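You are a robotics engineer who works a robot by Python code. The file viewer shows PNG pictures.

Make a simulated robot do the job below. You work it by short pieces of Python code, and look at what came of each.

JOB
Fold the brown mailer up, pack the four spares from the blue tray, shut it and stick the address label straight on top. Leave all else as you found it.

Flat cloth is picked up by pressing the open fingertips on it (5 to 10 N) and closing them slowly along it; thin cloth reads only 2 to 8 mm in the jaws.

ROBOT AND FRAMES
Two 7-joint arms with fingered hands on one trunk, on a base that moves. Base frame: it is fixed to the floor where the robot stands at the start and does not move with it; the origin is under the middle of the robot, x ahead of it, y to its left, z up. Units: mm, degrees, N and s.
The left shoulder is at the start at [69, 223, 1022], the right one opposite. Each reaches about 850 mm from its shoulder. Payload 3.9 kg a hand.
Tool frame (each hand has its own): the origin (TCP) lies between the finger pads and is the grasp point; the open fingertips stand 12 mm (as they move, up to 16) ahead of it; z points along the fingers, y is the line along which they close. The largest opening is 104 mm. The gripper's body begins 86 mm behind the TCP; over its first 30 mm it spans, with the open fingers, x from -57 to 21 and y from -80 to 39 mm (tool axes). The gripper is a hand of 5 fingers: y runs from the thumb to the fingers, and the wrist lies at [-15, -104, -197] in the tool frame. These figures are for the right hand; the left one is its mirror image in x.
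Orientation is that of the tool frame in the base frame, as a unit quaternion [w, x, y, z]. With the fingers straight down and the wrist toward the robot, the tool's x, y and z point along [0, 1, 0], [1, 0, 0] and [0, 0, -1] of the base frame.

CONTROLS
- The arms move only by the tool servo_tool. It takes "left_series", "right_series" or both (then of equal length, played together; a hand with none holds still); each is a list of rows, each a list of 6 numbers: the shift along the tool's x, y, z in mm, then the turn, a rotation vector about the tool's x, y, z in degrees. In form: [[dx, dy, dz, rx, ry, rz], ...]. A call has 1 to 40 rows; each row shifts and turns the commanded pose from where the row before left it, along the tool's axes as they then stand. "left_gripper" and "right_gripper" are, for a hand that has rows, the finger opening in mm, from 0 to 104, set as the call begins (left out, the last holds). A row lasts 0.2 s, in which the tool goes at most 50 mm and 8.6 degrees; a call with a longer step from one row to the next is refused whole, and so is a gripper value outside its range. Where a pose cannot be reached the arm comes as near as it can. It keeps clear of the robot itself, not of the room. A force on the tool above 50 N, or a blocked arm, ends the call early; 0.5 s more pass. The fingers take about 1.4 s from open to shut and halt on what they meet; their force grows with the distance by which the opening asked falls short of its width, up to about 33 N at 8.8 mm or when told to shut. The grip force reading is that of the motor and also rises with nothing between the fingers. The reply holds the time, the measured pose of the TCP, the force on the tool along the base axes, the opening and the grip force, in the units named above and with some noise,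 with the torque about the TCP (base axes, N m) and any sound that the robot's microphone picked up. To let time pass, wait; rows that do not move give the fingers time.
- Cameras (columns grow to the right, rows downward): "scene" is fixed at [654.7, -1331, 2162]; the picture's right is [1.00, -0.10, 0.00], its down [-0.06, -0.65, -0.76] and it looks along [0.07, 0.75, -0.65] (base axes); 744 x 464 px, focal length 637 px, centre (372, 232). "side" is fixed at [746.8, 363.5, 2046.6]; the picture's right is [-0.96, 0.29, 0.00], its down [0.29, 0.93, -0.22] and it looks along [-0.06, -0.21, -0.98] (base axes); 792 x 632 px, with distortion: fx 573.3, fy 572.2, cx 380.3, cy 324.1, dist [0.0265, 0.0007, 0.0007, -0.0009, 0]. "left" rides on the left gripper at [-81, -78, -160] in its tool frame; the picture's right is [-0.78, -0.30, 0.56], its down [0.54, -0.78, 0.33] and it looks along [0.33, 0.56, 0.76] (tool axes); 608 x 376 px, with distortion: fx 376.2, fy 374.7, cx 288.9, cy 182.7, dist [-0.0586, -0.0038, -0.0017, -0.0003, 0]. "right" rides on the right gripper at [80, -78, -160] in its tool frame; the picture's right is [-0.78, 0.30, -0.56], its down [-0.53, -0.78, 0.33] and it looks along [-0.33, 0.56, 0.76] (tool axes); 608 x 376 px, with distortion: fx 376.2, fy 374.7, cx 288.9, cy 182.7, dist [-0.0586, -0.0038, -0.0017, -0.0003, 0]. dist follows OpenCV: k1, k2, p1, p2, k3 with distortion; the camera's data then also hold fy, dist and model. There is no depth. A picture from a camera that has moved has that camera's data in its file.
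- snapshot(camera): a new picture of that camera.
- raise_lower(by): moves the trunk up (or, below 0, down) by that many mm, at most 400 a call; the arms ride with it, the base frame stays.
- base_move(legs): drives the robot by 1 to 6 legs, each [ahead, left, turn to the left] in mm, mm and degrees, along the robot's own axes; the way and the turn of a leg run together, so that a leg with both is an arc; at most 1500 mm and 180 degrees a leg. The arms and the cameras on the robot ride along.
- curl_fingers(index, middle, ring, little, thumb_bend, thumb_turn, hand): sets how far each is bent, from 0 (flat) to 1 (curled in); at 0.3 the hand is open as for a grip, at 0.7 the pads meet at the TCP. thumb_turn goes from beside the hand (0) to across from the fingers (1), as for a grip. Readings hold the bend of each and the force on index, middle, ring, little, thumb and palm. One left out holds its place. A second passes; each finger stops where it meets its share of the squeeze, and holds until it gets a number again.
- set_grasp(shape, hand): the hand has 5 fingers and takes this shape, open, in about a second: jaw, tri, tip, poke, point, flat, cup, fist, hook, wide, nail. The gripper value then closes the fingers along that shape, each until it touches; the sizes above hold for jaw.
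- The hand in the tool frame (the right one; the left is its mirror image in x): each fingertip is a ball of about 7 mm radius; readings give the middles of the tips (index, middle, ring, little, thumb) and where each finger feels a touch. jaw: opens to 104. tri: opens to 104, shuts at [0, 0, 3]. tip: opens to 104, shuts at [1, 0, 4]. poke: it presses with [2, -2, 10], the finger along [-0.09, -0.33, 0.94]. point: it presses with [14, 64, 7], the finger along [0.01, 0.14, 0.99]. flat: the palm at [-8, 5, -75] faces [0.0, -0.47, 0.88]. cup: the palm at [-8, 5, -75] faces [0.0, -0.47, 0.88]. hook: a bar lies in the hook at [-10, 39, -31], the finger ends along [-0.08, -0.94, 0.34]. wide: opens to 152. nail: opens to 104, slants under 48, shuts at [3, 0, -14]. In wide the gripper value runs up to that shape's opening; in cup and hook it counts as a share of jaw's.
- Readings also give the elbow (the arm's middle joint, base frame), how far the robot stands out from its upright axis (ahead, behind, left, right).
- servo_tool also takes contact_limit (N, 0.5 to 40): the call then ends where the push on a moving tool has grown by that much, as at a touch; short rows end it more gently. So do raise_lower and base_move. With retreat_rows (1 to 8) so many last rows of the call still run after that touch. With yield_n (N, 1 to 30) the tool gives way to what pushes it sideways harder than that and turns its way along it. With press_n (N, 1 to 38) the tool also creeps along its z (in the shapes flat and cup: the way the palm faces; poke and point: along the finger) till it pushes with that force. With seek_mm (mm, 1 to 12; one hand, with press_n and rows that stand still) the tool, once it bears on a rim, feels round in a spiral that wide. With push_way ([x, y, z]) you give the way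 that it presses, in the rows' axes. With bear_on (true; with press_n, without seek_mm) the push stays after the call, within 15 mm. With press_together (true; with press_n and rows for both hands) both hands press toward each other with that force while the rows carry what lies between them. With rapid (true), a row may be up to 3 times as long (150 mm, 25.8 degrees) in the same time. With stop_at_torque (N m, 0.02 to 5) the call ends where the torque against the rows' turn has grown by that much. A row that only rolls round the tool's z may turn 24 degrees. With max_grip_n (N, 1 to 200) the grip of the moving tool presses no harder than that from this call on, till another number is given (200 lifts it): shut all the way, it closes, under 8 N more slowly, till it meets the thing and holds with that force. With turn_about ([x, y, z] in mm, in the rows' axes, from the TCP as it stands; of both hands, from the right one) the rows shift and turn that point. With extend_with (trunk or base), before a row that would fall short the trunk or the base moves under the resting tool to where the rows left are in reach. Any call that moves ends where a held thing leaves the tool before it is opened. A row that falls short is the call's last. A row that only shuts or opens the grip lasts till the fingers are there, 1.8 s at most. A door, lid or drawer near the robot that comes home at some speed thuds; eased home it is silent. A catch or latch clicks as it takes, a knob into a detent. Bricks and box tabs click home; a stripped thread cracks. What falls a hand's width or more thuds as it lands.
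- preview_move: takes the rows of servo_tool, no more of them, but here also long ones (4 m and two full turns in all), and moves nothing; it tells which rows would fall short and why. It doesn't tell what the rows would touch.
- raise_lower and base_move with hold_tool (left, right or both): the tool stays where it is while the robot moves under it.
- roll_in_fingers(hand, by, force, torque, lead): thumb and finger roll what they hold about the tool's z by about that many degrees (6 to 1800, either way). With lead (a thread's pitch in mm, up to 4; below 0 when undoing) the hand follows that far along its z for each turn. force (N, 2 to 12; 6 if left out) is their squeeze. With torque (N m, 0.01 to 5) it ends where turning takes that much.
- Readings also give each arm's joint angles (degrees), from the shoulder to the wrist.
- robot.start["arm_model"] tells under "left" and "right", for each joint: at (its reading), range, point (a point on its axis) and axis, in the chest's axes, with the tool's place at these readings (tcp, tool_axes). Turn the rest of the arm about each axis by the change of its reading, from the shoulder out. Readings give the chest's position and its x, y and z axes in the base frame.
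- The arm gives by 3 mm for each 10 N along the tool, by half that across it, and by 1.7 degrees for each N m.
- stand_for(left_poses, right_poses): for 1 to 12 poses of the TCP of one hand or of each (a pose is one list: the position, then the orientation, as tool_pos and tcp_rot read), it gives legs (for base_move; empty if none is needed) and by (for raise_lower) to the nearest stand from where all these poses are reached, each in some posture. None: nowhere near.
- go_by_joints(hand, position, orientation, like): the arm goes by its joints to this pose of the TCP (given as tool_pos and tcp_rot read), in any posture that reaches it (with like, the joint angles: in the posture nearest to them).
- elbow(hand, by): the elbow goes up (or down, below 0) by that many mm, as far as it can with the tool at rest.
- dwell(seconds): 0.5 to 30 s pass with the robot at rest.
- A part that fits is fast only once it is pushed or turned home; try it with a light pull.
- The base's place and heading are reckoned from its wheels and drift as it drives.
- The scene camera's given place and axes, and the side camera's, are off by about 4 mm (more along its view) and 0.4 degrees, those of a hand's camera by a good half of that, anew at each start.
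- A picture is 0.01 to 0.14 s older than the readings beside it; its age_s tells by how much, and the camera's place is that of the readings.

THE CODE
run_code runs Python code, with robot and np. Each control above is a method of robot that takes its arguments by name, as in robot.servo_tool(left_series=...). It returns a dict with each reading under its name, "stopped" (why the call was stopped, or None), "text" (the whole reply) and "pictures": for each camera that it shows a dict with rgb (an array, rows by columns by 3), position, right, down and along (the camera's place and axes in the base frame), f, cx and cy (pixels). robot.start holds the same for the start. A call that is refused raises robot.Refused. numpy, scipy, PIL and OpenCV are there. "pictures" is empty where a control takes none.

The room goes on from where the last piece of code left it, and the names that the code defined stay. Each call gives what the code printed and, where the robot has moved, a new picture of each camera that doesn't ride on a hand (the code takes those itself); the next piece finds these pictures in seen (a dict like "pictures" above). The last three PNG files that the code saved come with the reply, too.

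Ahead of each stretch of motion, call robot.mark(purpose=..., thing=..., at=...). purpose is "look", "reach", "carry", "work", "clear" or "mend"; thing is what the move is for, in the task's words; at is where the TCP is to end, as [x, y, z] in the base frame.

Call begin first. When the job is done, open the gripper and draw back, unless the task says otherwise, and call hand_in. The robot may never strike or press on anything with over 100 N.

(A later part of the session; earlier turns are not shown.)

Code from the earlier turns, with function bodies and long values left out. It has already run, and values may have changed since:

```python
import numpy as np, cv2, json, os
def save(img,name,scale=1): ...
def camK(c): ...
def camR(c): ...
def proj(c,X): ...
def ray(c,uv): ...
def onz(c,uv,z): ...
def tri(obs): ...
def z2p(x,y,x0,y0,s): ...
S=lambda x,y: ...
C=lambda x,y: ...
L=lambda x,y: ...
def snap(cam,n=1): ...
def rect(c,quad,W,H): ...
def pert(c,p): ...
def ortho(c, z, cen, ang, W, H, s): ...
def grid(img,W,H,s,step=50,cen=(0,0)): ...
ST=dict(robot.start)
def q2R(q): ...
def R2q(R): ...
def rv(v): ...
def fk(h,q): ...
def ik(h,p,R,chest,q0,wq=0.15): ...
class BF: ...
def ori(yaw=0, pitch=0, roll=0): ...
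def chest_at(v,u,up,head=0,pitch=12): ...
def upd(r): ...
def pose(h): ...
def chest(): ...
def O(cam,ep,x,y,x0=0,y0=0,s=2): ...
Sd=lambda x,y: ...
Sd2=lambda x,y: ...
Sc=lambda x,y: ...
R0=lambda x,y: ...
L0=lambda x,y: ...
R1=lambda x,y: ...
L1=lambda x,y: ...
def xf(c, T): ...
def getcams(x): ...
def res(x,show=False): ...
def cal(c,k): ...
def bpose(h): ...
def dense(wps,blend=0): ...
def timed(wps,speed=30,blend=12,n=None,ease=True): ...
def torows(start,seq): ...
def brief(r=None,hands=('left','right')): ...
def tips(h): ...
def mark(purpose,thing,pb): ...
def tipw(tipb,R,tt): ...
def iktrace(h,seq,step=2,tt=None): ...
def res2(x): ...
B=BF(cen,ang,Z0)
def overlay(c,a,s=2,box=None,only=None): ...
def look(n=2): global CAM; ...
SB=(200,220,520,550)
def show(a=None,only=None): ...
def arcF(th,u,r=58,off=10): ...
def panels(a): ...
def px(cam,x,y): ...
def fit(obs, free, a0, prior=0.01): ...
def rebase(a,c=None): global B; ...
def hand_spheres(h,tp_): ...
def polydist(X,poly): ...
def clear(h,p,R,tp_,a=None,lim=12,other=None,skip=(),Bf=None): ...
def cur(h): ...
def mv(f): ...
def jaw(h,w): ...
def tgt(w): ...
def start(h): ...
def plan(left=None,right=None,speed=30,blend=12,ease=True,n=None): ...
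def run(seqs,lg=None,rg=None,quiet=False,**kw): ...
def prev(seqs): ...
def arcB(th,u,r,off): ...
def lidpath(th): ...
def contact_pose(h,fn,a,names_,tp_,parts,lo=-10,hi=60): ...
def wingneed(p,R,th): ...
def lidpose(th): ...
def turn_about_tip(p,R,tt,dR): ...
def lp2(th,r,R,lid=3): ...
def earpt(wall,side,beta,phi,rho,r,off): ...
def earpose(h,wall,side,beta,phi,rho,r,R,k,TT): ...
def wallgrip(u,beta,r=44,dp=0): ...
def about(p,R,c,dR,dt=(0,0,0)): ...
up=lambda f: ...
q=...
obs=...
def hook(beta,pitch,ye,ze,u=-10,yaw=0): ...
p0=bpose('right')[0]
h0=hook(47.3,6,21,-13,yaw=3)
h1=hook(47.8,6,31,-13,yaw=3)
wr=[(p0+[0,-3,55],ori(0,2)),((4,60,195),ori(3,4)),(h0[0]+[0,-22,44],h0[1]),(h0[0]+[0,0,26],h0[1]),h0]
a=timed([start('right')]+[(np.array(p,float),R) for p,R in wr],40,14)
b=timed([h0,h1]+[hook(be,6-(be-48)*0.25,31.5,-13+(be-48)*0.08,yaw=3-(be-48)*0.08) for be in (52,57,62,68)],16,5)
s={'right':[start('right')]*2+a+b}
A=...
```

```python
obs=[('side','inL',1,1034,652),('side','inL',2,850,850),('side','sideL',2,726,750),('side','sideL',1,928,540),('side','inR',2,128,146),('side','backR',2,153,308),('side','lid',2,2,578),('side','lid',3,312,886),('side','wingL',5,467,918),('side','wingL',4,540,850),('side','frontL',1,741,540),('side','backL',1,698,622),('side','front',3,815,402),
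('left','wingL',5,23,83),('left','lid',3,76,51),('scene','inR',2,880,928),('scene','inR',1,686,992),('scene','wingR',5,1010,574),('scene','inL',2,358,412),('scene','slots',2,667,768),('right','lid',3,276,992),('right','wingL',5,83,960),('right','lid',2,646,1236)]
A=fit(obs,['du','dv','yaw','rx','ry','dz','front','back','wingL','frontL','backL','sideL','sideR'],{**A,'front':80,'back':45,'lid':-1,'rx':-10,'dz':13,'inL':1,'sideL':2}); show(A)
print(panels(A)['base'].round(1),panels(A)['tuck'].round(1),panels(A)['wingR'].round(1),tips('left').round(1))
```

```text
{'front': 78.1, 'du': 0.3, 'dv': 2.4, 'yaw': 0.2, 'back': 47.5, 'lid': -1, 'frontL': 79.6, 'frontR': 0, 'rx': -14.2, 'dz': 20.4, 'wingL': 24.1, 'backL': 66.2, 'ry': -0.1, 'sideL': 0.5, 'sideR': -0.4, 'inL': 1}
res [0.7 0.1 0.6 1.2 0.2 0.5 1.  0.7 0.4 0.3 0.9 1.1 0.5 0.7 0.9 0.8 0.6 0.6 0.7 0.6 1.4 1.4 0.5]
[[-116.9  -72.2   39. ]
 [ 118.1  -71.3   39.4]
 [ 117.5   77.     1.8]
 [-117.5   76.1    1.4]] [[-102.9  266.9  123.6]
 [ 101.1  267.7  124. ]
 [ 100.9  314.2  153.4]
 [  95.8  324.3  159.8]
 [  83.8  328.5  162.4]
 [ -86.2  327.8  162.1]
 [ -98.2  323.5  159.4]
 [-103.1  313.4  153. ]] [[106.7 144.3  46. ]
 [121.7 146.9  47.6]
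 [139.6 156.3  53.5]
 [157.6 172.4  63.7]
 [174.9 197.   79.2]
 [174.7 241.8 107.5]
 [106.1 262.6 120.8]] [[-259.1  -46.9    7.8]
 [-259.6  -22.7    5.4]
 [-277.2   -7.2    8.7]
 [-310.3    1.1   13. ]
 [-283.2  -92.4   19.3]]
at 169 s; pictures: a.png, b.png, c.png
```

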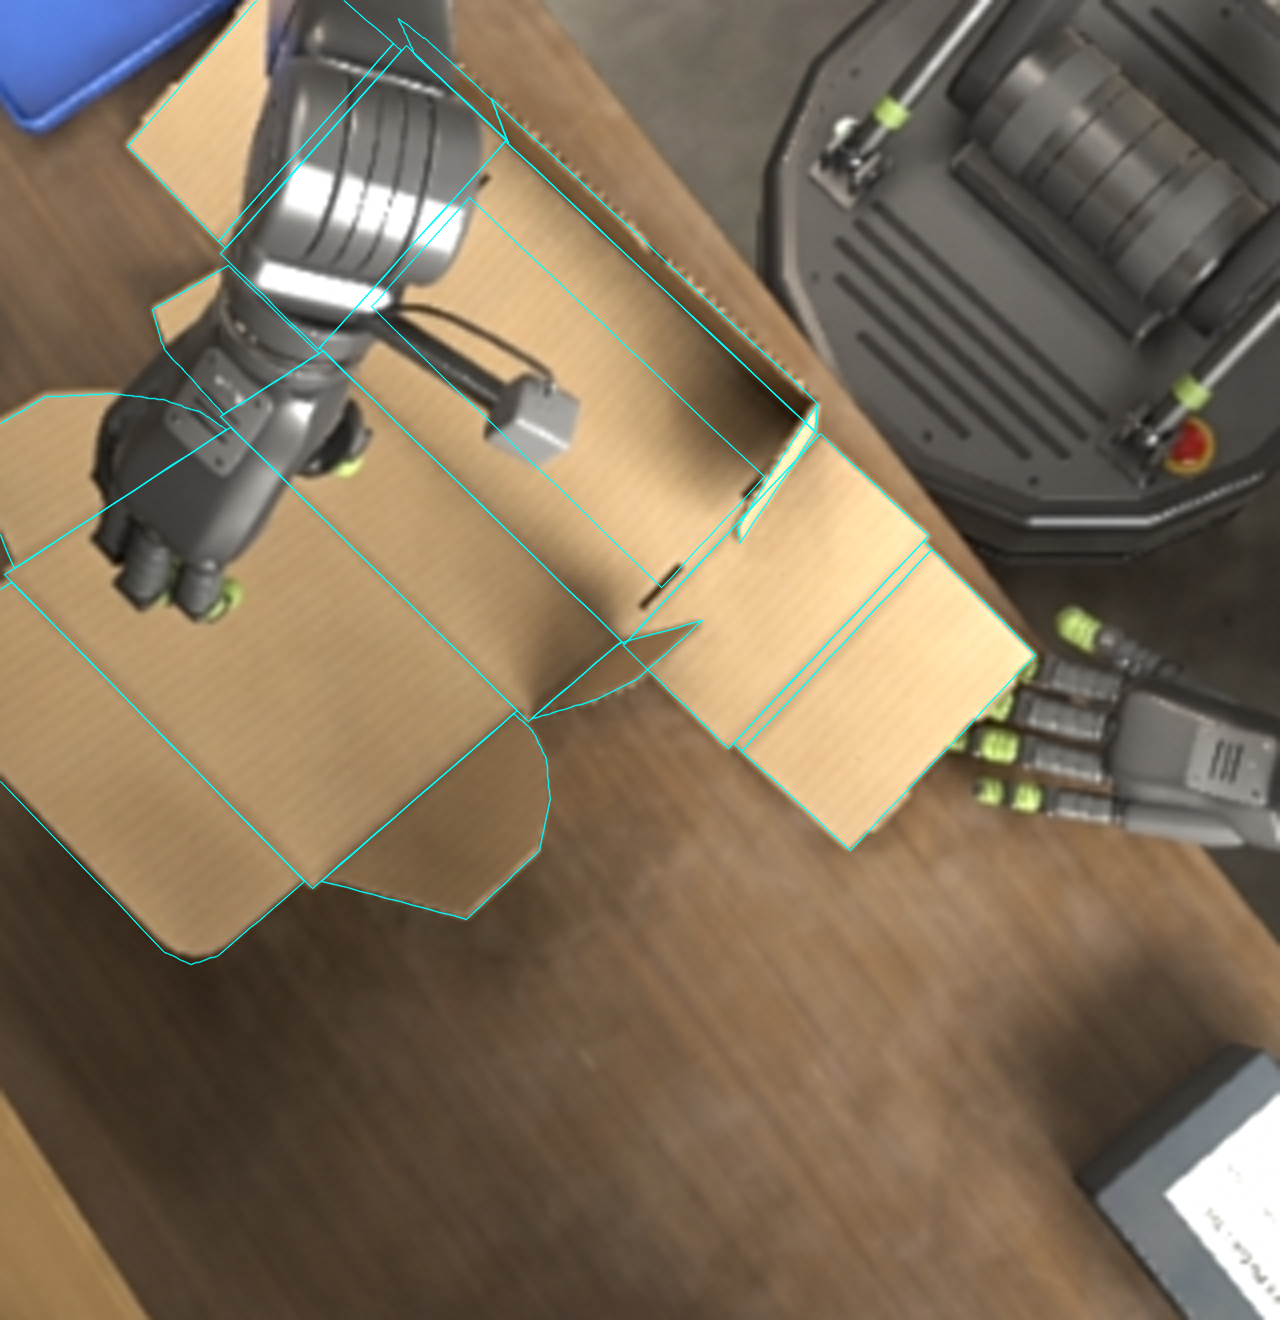

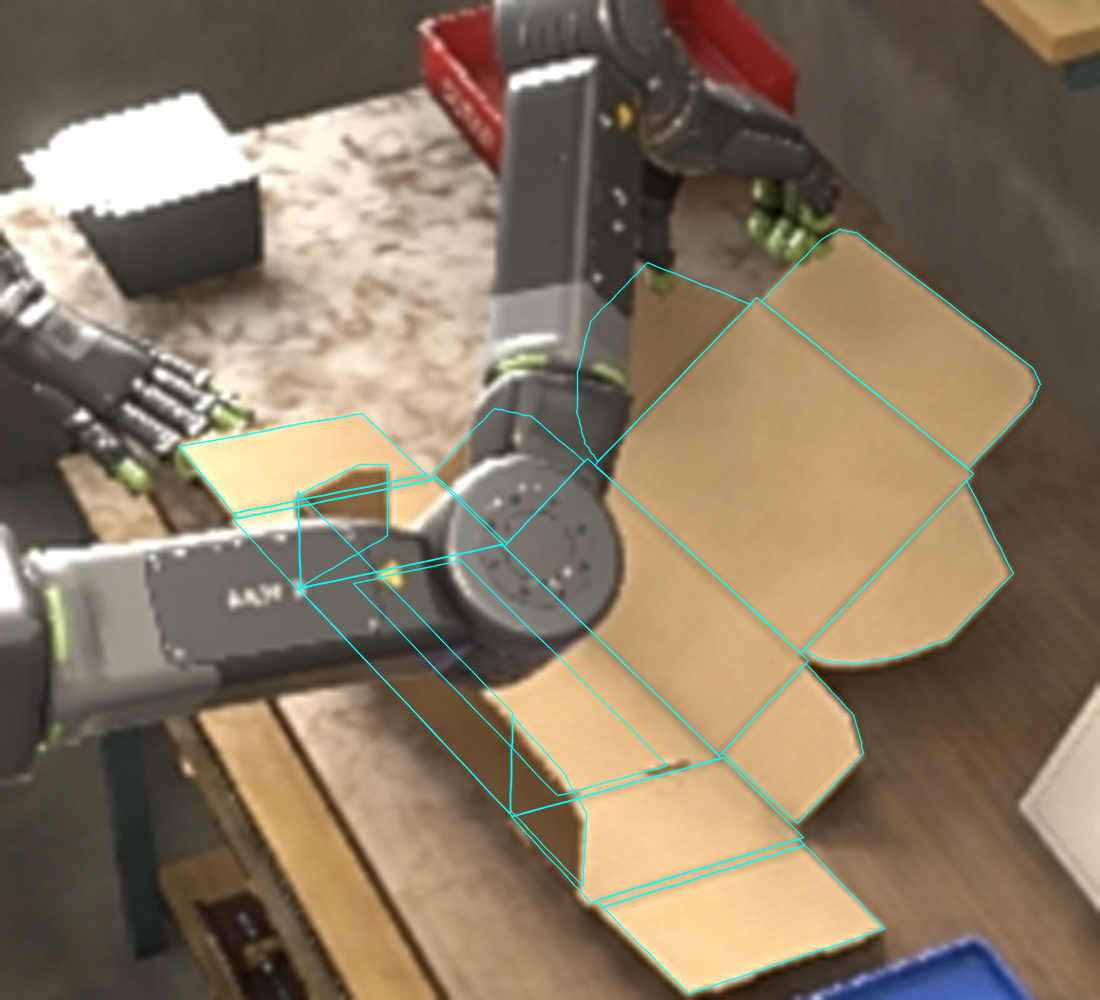

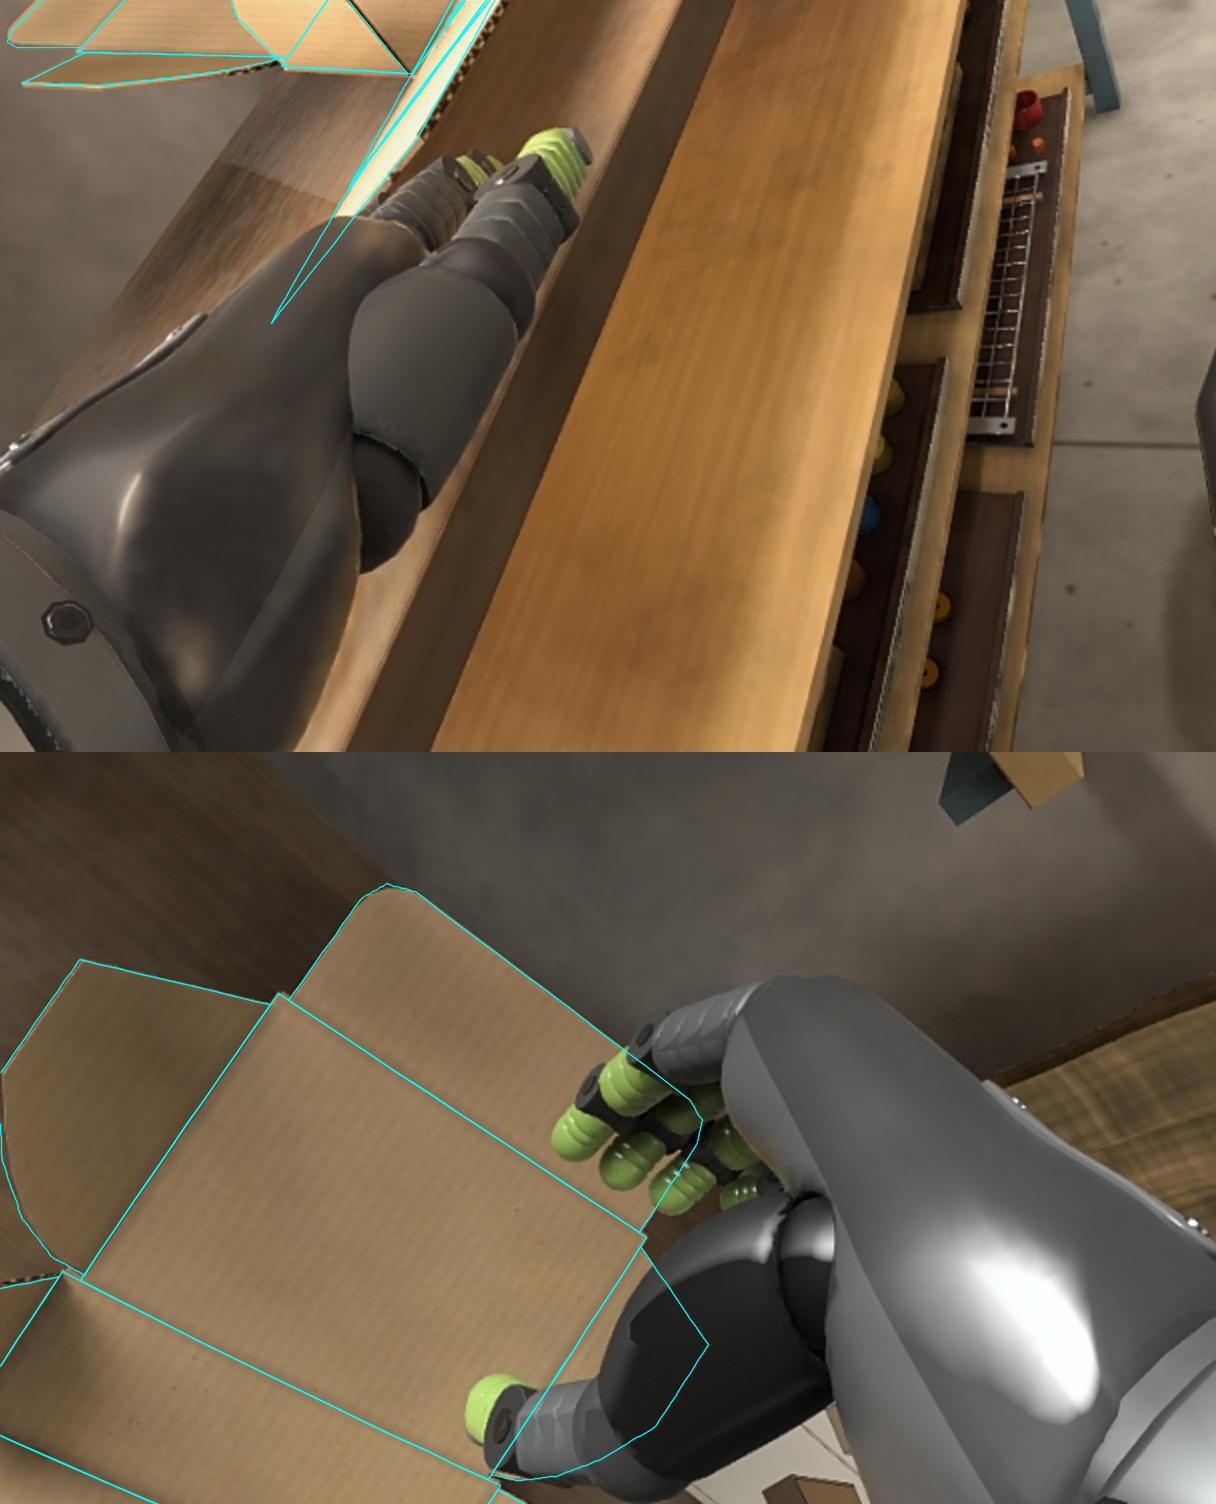

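```python
mark('mend','back wall and lid',hook(35,20,30,-25,u=50)[0])
r=upd(robot.set_grasp(shape='hook',hand='right'))
print(np.array(ST['right_fingertips'])); print([l for l in r['text'].split('\n') if 'bend' in l or 'curl' in l])
r=upd(robot.curl_fingers(hand='right',thumb_turn=1.0,thumb_bend=0.05))
print(np.array(ST['right_fingertips'])); print([l for l in r['text'].split('\n') if 'bend' in l or 'curl' in l])
HOOK_R=np.array(ST['right_fingertips'])
look(2); show(A)
```

```text
[[  7.2  34.5 -15.9]
 [-10.1  38.7  -8. ]
 [-29.3  32.7 -14.3]
 [-48.5  22.2 -28.8]
 [ 49.2  49.5 -41.7]]
['left_bend: [0.0, 0.0, 0.0, 0.0, 0.7, 0.0]', 'right_bend: [0.57, 0.5, 0.56, 0.65, 0.75, 0.15]']
[[  8.5  33.9 -16.2]
 [-10.6  36.8 -10.2]
 [-27.6  30.8 -14.8]
 [-46.6  20.6 -30.7]
 [ 73.4 -68.1 -29.8]]
['left_bend: [0.0, 0.0, 0.0, 0.0, 0.7, 0.0]', 'right_bend: [0.59, 0.53, 0.58, 0.68, 0.06, 0.42]']
at 172 s; pictures: scene, side, a.png, b.png, c.png
```

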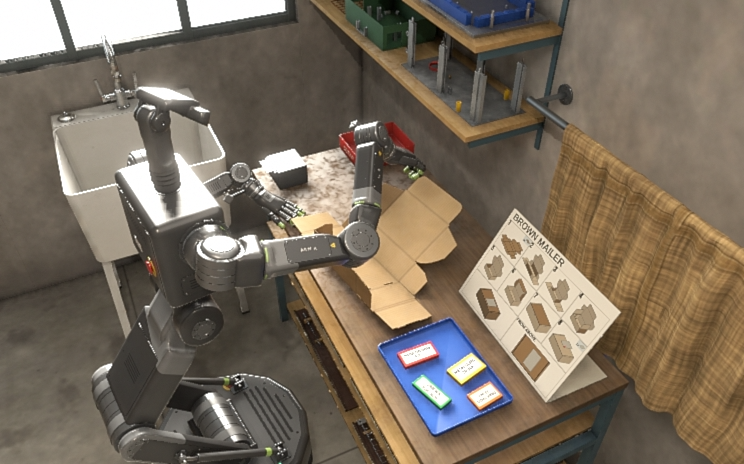

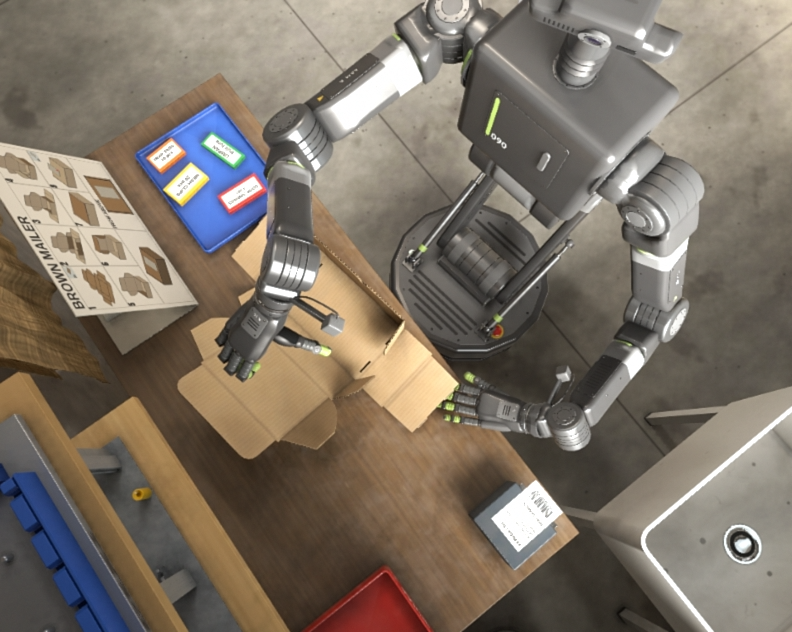

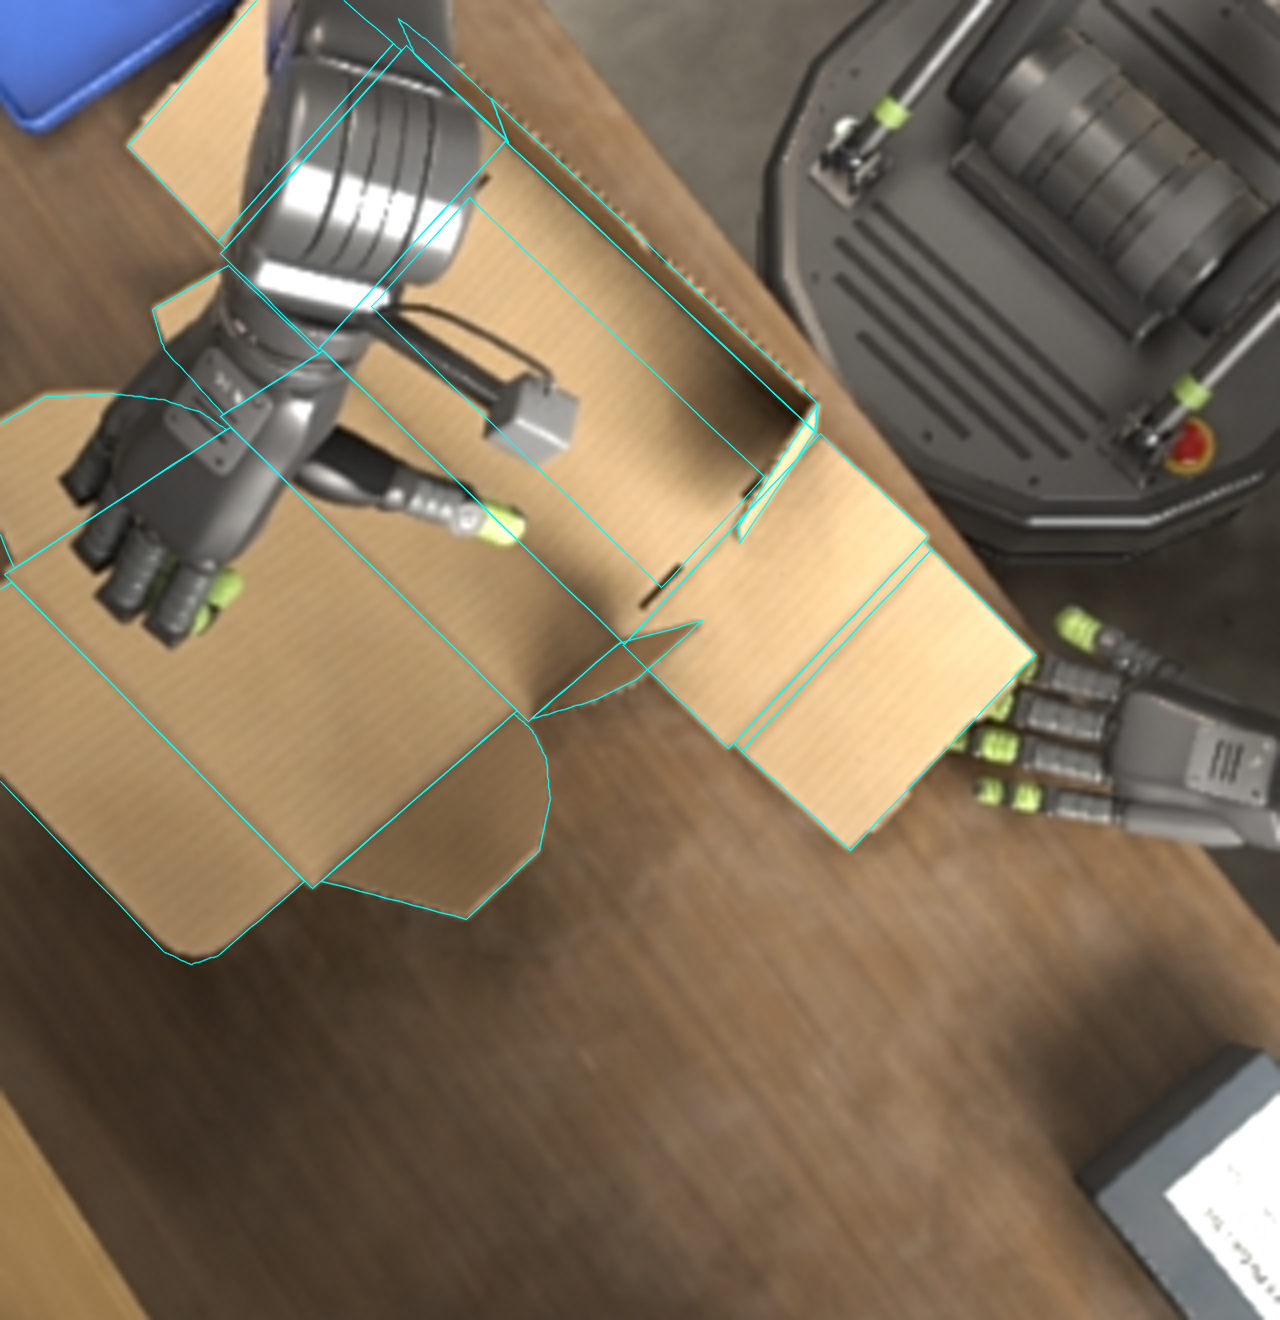

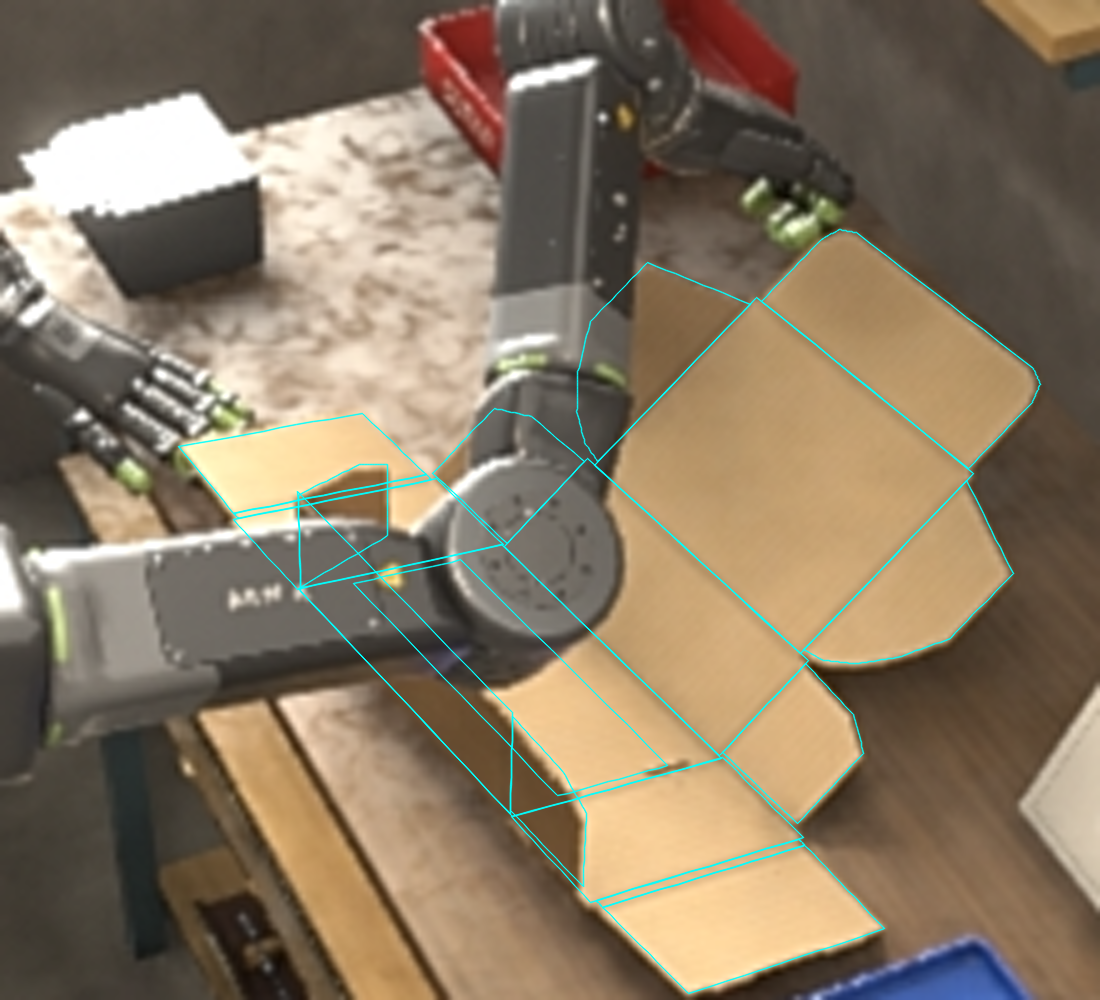

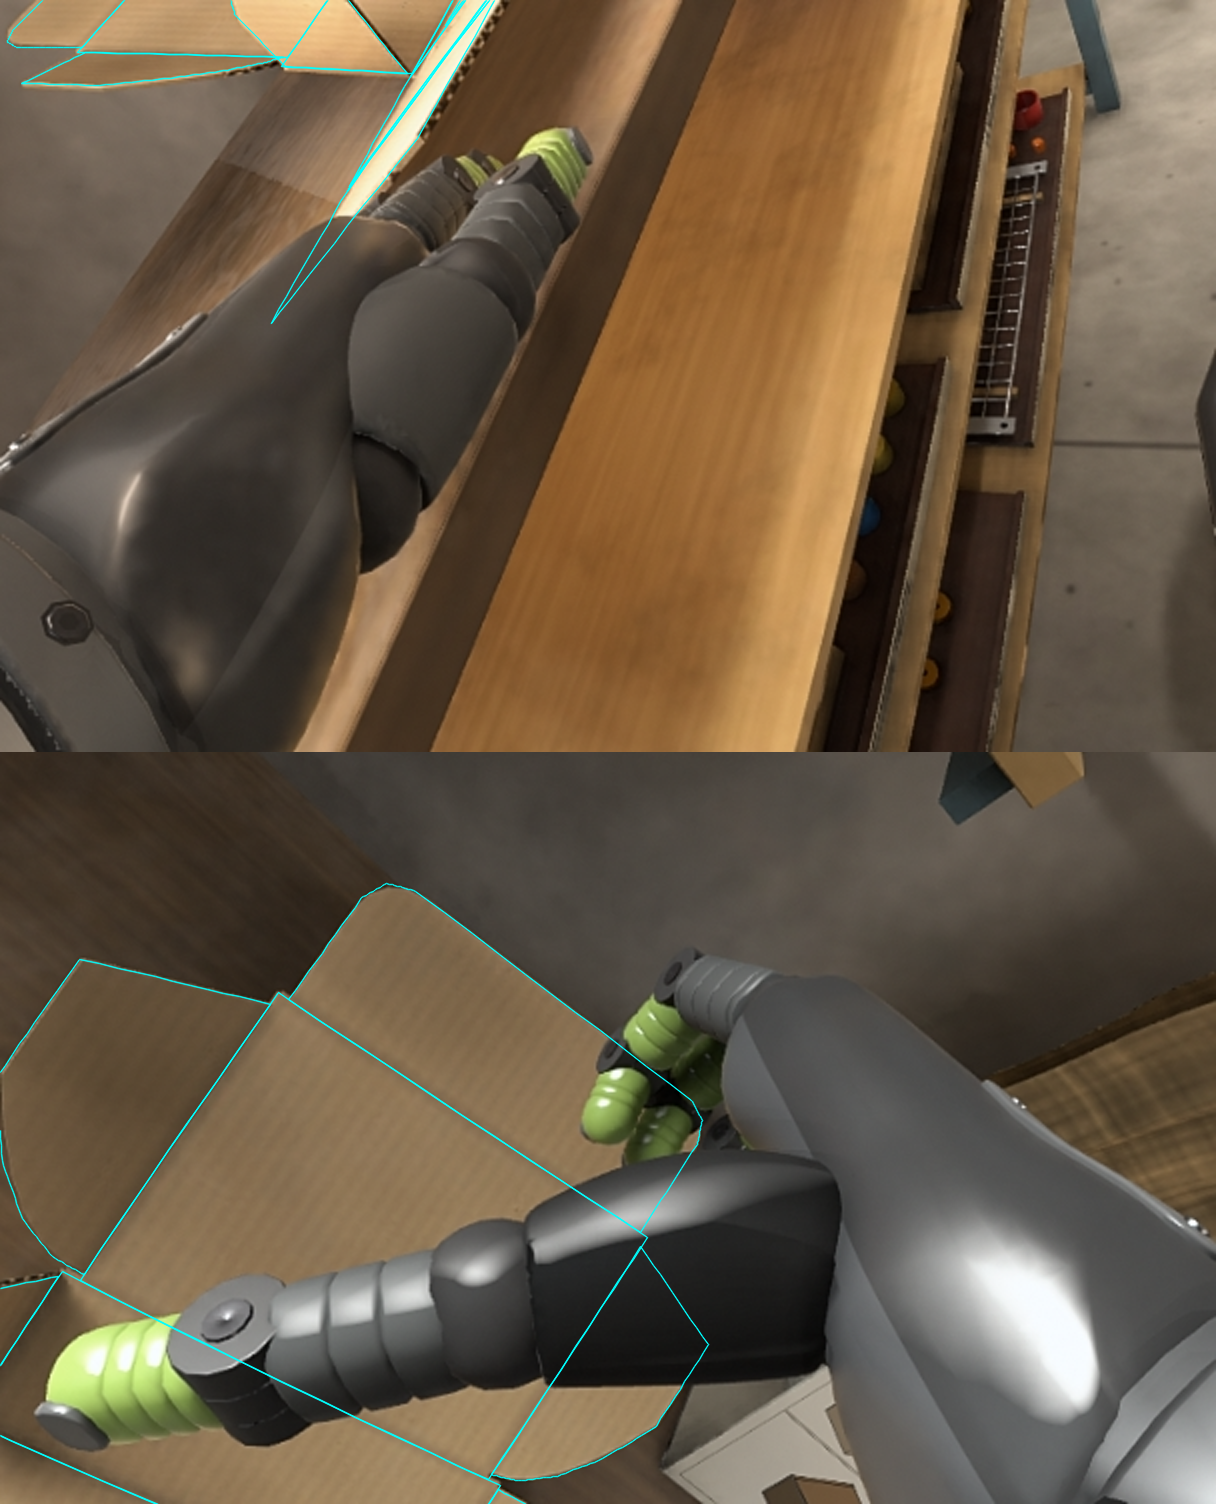

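```python
r=robot.snapshot(camera='right'); print([l for l in r['text'].split('\n') if 'bend' in l or 'fingertips' in l])
def hk(beta,p,s_,h_,u=66,yaw=0,c=(78.0,0.5)):
    b=np.radians(beta); d=np.array([0,np.cos(b),np.sin(b)]); nrm=np.array([0,-np.sin(b),np.cos(b)])
    E=np.array([u,c[0],c[1]])+298*d-3*nrm; R=ori(yaw,p)
    # (s_,h_): where the underside of the edge lies, measured from the ring fingertip, toward the hinge and to the front
    tip=E+s_*d-h_*nrm
    return tipw(tip+[28,0,0],R,HOOK_R[2])
q=np.array(ST['right_joint angles'],float)
for p_ in(10,16,22):
    p,R=hk(32.8,p_,13,14); qq,e,ea,pp=ik('right',B.w(p),B.R@R,chest(),q); print(p_,np.round(p),np.round(qq),round(e),np.round(HOOK_R@R.T+p))
```

```text
[]
10 [ 66. 321. 135.] [ 82.  -4. -54.   8.  42. -39.  15.] 4 [[ 58. 351. 157.]
 [ 77. 355. 151.]
 [ 94. 349. 155.]
 [113. 336. 169.]
 [ -7. 249. 152.]]
16 [ 66. 323. 132.] [ 78.   2. -60.  22.  37. -38.  27.] 0 [[ 58. 351. 157.]
 [ 77. 356. 152.]
 [ 94. 349. 155.]
 [113. 334. 167.]
 [ -7. 249. 142.]]
22 [ 66. 326. 129.] [ 74.   7. -62.  33.  27. -36.  38.] 0 [[ 58. 351. 157.]
 [ 77. 356. 153.]
 [ 94. 349. 155.]
 [113. 333. 166.]
 [ -7. 251. 132.]]
at 172 s; pictures: none, as the robot has not moved
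```

```python
look(1); print('thumb px',(proj(CAM['side'],B.w(tips('right')[4]))[0]-SB[:2]+0.5)*4)
wr=[hk(32.8,14,-20,-55),hk(32.8,19,14,-22),hk(32.8,19,14,14),hk(32.8,19,-12,13)]
a=timed([start('right')]+wr[:2],36,16,ease=False); b=timed(wr[1:],12,5,ease=False)
s={'right':a+b}
for p,R in s['right'][3:]: print(np.round(p),np.round(p+R@HOOK_R[2]),clear('right',p,R,HOOK_R,A,lim=12))
if prev(s):
    mark('mend','back wall and lid',wr[-1][0])
    r=run(s); print(np.array(ST['right_fingertips']))
    look(2); show(A)
```

```text
thumb px [507.9 513.9]
[ 57. 246. 184.] [ 85. 273. 205.] {}
[ 66. 273. 170.] [ 93. 299. 192.] {}
[ 66. 306. 161.] [ 94. 330. 185.] {}
[ 66. 311. 153.] [ 94. 336. 177.] {'ring_tip/tuck': 10, 'index_tip/tuck': 10, 'middle_tip/tuck': 10}
[ 66. 317. 144.] [ 94. 341. 168.] {'ring_tip/tuck': 8, 'index_tip/tuck': 8, 'middle_tip/tuck': 11}
[ 66. 322. 136.] [ 94. 346. 160.] {'ring_tip/tuck': 11, 'index_tip/tuck': 11}
[ 66. 320. 129.] [ 94. 344. 153.] {'little_tip/tuck': 10, 'thumb_tip/lid': 11, 'ring_tip/tuck': 11, 'index_tip/tuck': 11}
[ 66. 312. 123.] [ 94. 336. 147.] {'index_tip/tuck': 5, 'little_tip/tuck': 6, 'ring_tip/tuck': 6, 'thumb_tip/lid': 11, 'index/tuck': 11, 'middle_tip/tuck': 11}
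[ 66. 303. 118.] [ 94. 327. 142.] {'index_tip/tuck': -1, 'ring_tip/tuck': 1, 'index/tuck': 1, 'ring/tuck': 2, 'little_tip/tuck': 3, 'middle_tip/tuck': 6}
every row is in reach
  # right joints allow a turn about the tool's z of: [40.0, -20.0]
right p [ 67.4 304.2 117.3] F [-0.5  0.4  1. ] w 95.4 ff [0.0, 0.1, 0.0, 0.1, 0.0, 0.0] q [ 69.  10. -55.  43.  23. -43.  37.]
[[  8.5  33.9 -16.2]
 [ -9.1  35.7  -9.1]
 [-27.6  30.8 -14.8]
 [-46.6  20.6 -30.7]
 [  1.9 -77.1  -7.6]]
at 175 s; pictures: scene, side, a.png, b.png, c.png
```

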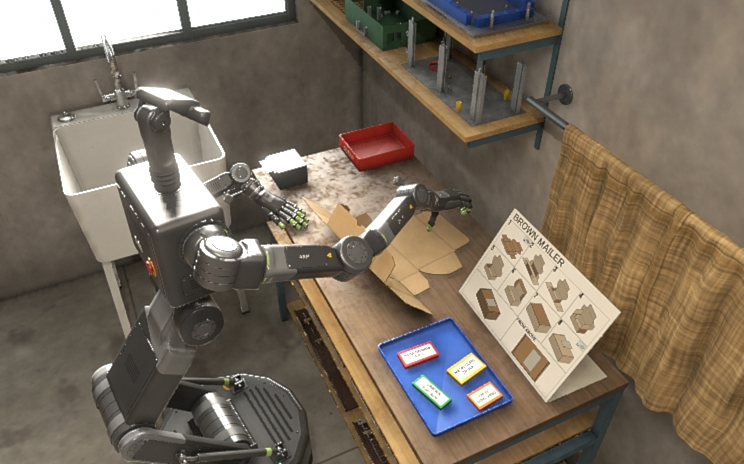

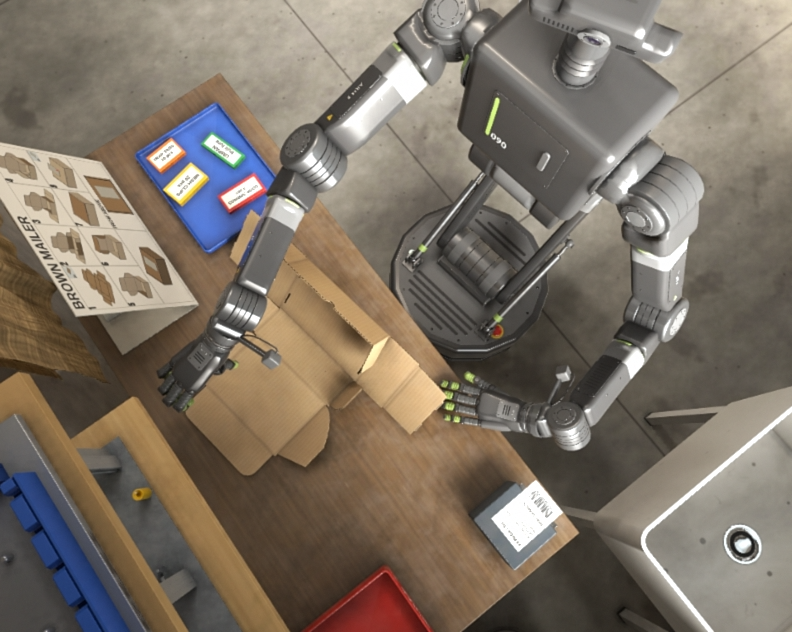

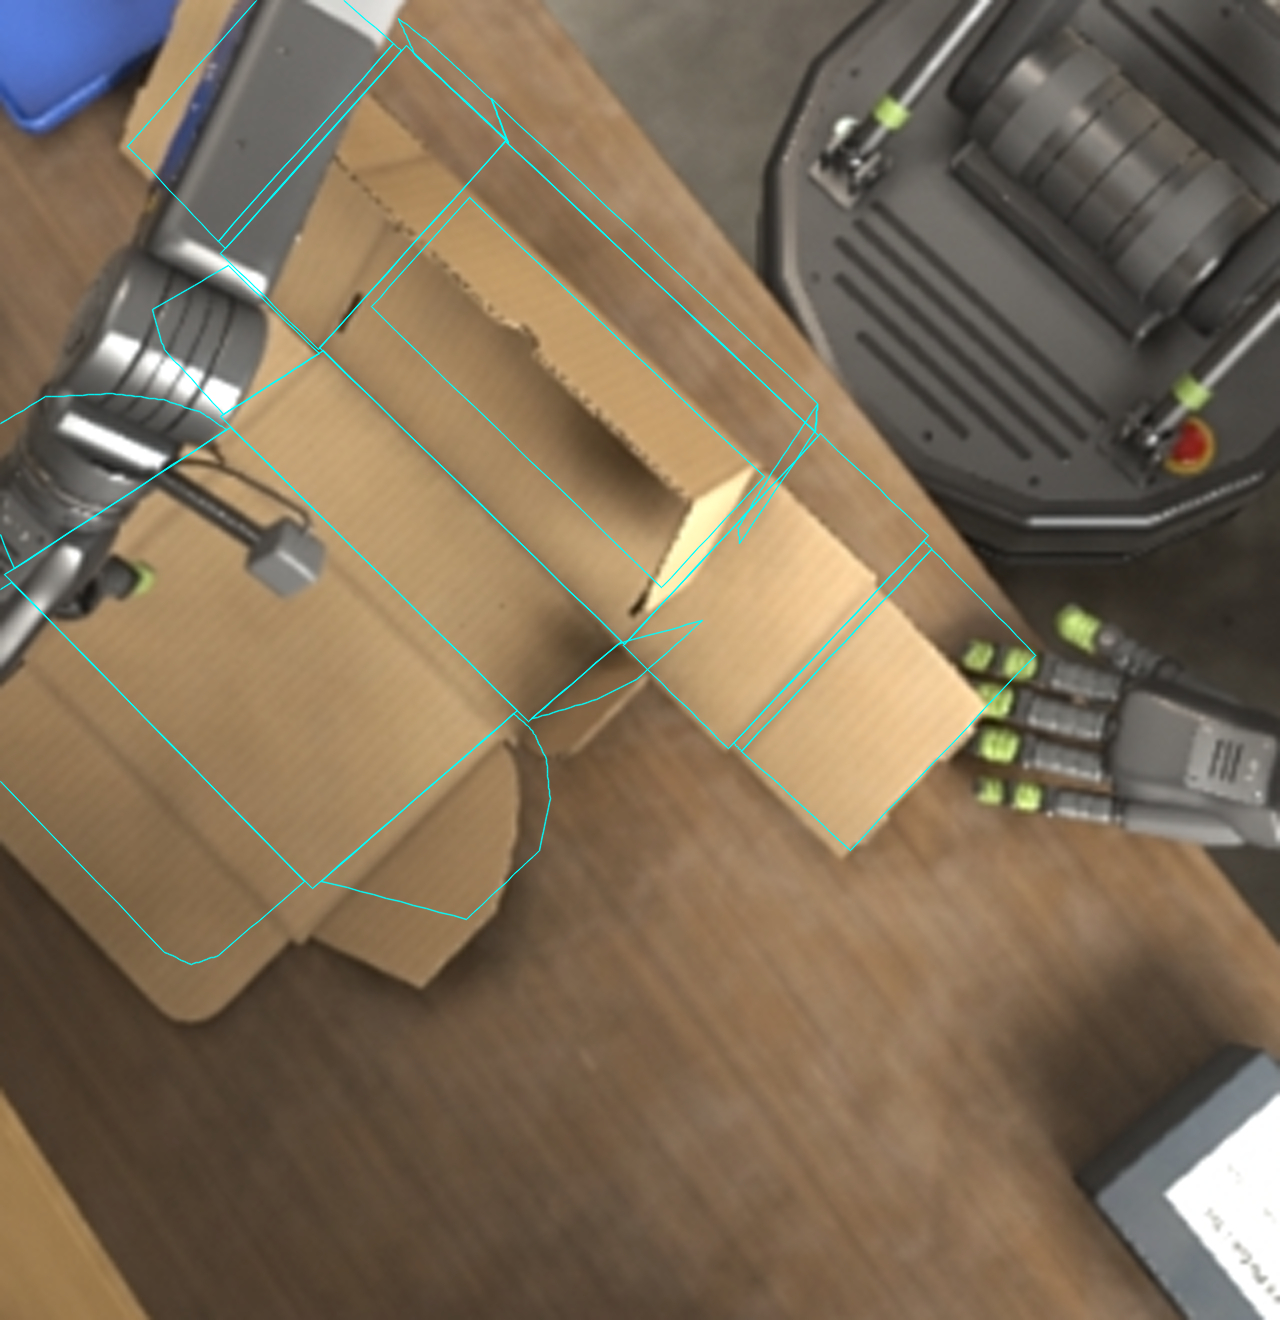

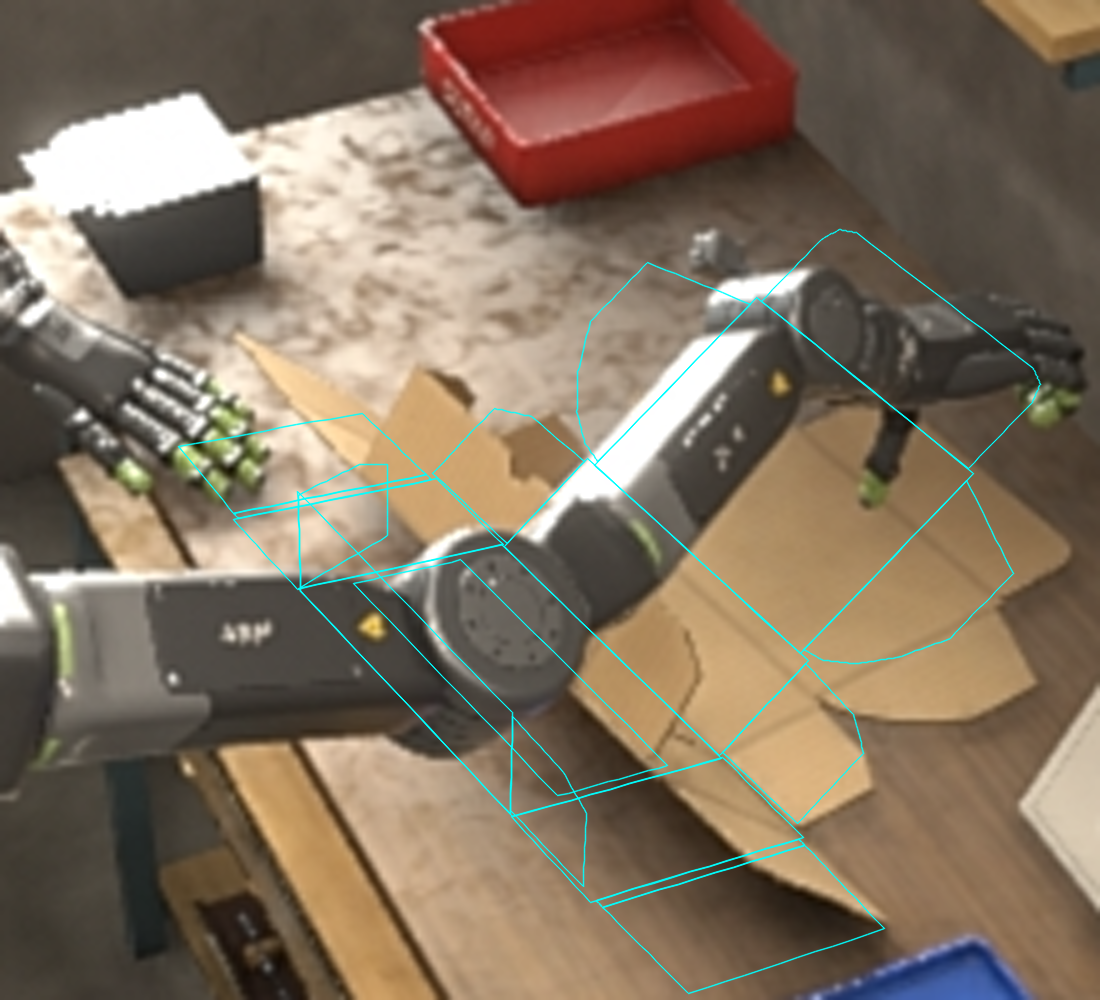

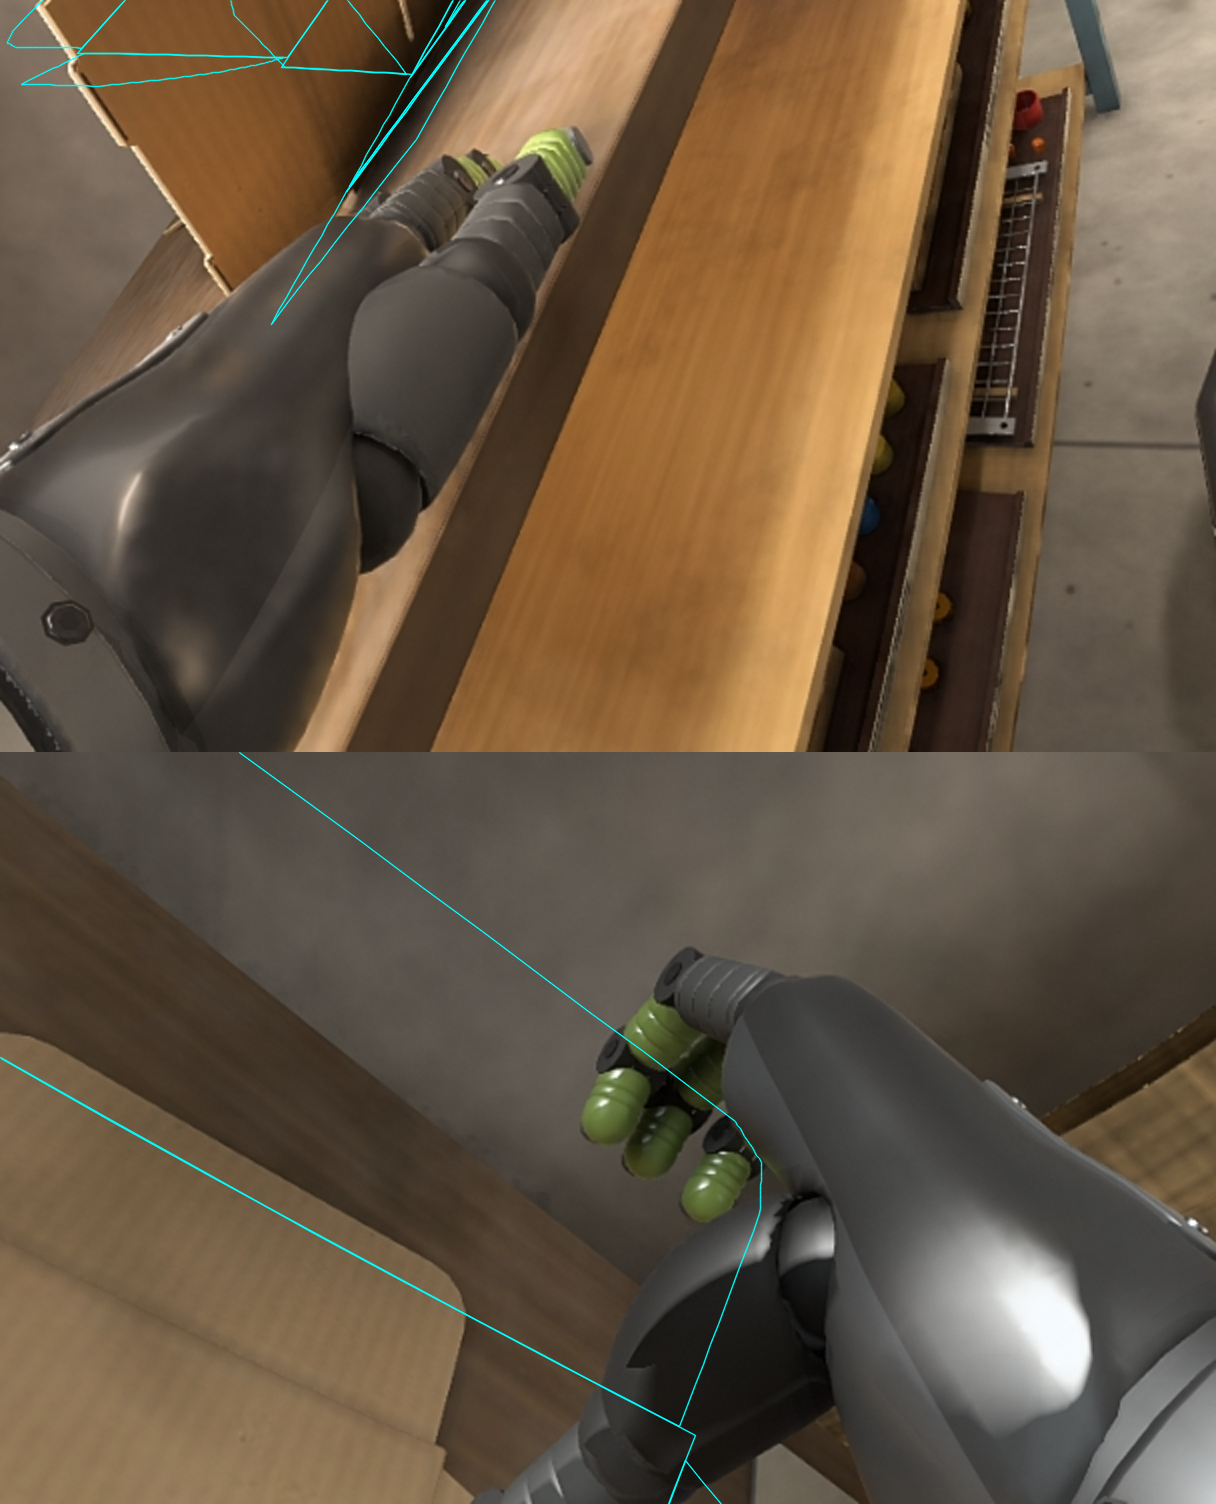

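```python
HOOK_R=np.array(ST['right_fingertips'])
obs=[('side','inL',1,985,708),('side','inL',2,843,857),('side','sideL',1,876,580),('side','base',0,755,467),('side','front',3,692,497),('side','frontL',1,648,612),('side','lid',3,298,944),('side','wingL',5,421,988),('side','inR',2,121,149),
('scene','inL',1,235,333),('scene','inR',2,886,920),('scene','wingR',5,1034,684),('scene','wingR',4,968,718),('scene','backR',2,872,790),('left','inL',1,36,5),('right','lid',2,443,1447),('side','backL',1,646,682)]
A=fit(obs,['du','dv','yaw','rx','ry','dz','front','back','wingL','frontL','backL','sideL','sideR'],{**A,'rx':-47,'dz':56,'dv':25}); show(A)
print(panels(A)['base'].round(1),panels(A)['inL'].round(1),panels(A)['tuck'].round(1))
```

```text
{'front': 63.5, 'du': -2.1, 'dv': 31.6, 'yaw': 0.3, 'back': 51.0, 'lid': -1, 'frontL': 87.5, 'frontR': 0, 'rx': -51.4, 'dz': 64.1, 'wingL': 22.9, 'backL': 65.3, 'ry': 0.6, 'sideL': -0.6, 'sideR': -0.0, 'inL': 1}
res [2.8 1.2 3.5 3.9 1.2 6.4 1.3 1.8 0.6 3.8 0.5 0.5 0.4 1.7 1.2 0.8 1.2]
[[-119.3  -15.8  124.7]
 [ 115.6  -16.5  123.1]
 [ 115.1   79.     3.5]
 [-119.8   79.7    5.1]] [[-203.9  -14.3  122.3]
 [-280.4  -11.8  120.8]
 [-280.8   76.2   10.6]
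 [-204.3   77.4    7.5]] [[-103.7  306.1    0.8]
 [ 100.3  305.5   -0.5]
 [ 100.4  360.5   -1.9]
 [  95.5  372.5   -2.1]
 [  83.5  377.5   -2.2]
 [ -86.5  378.    -1.1]
 [ -98.5  373.    -0.9]
 [-103.6  361.1   -0.6]]
at 175 s; pictures: a.png, b.png, c.png
```

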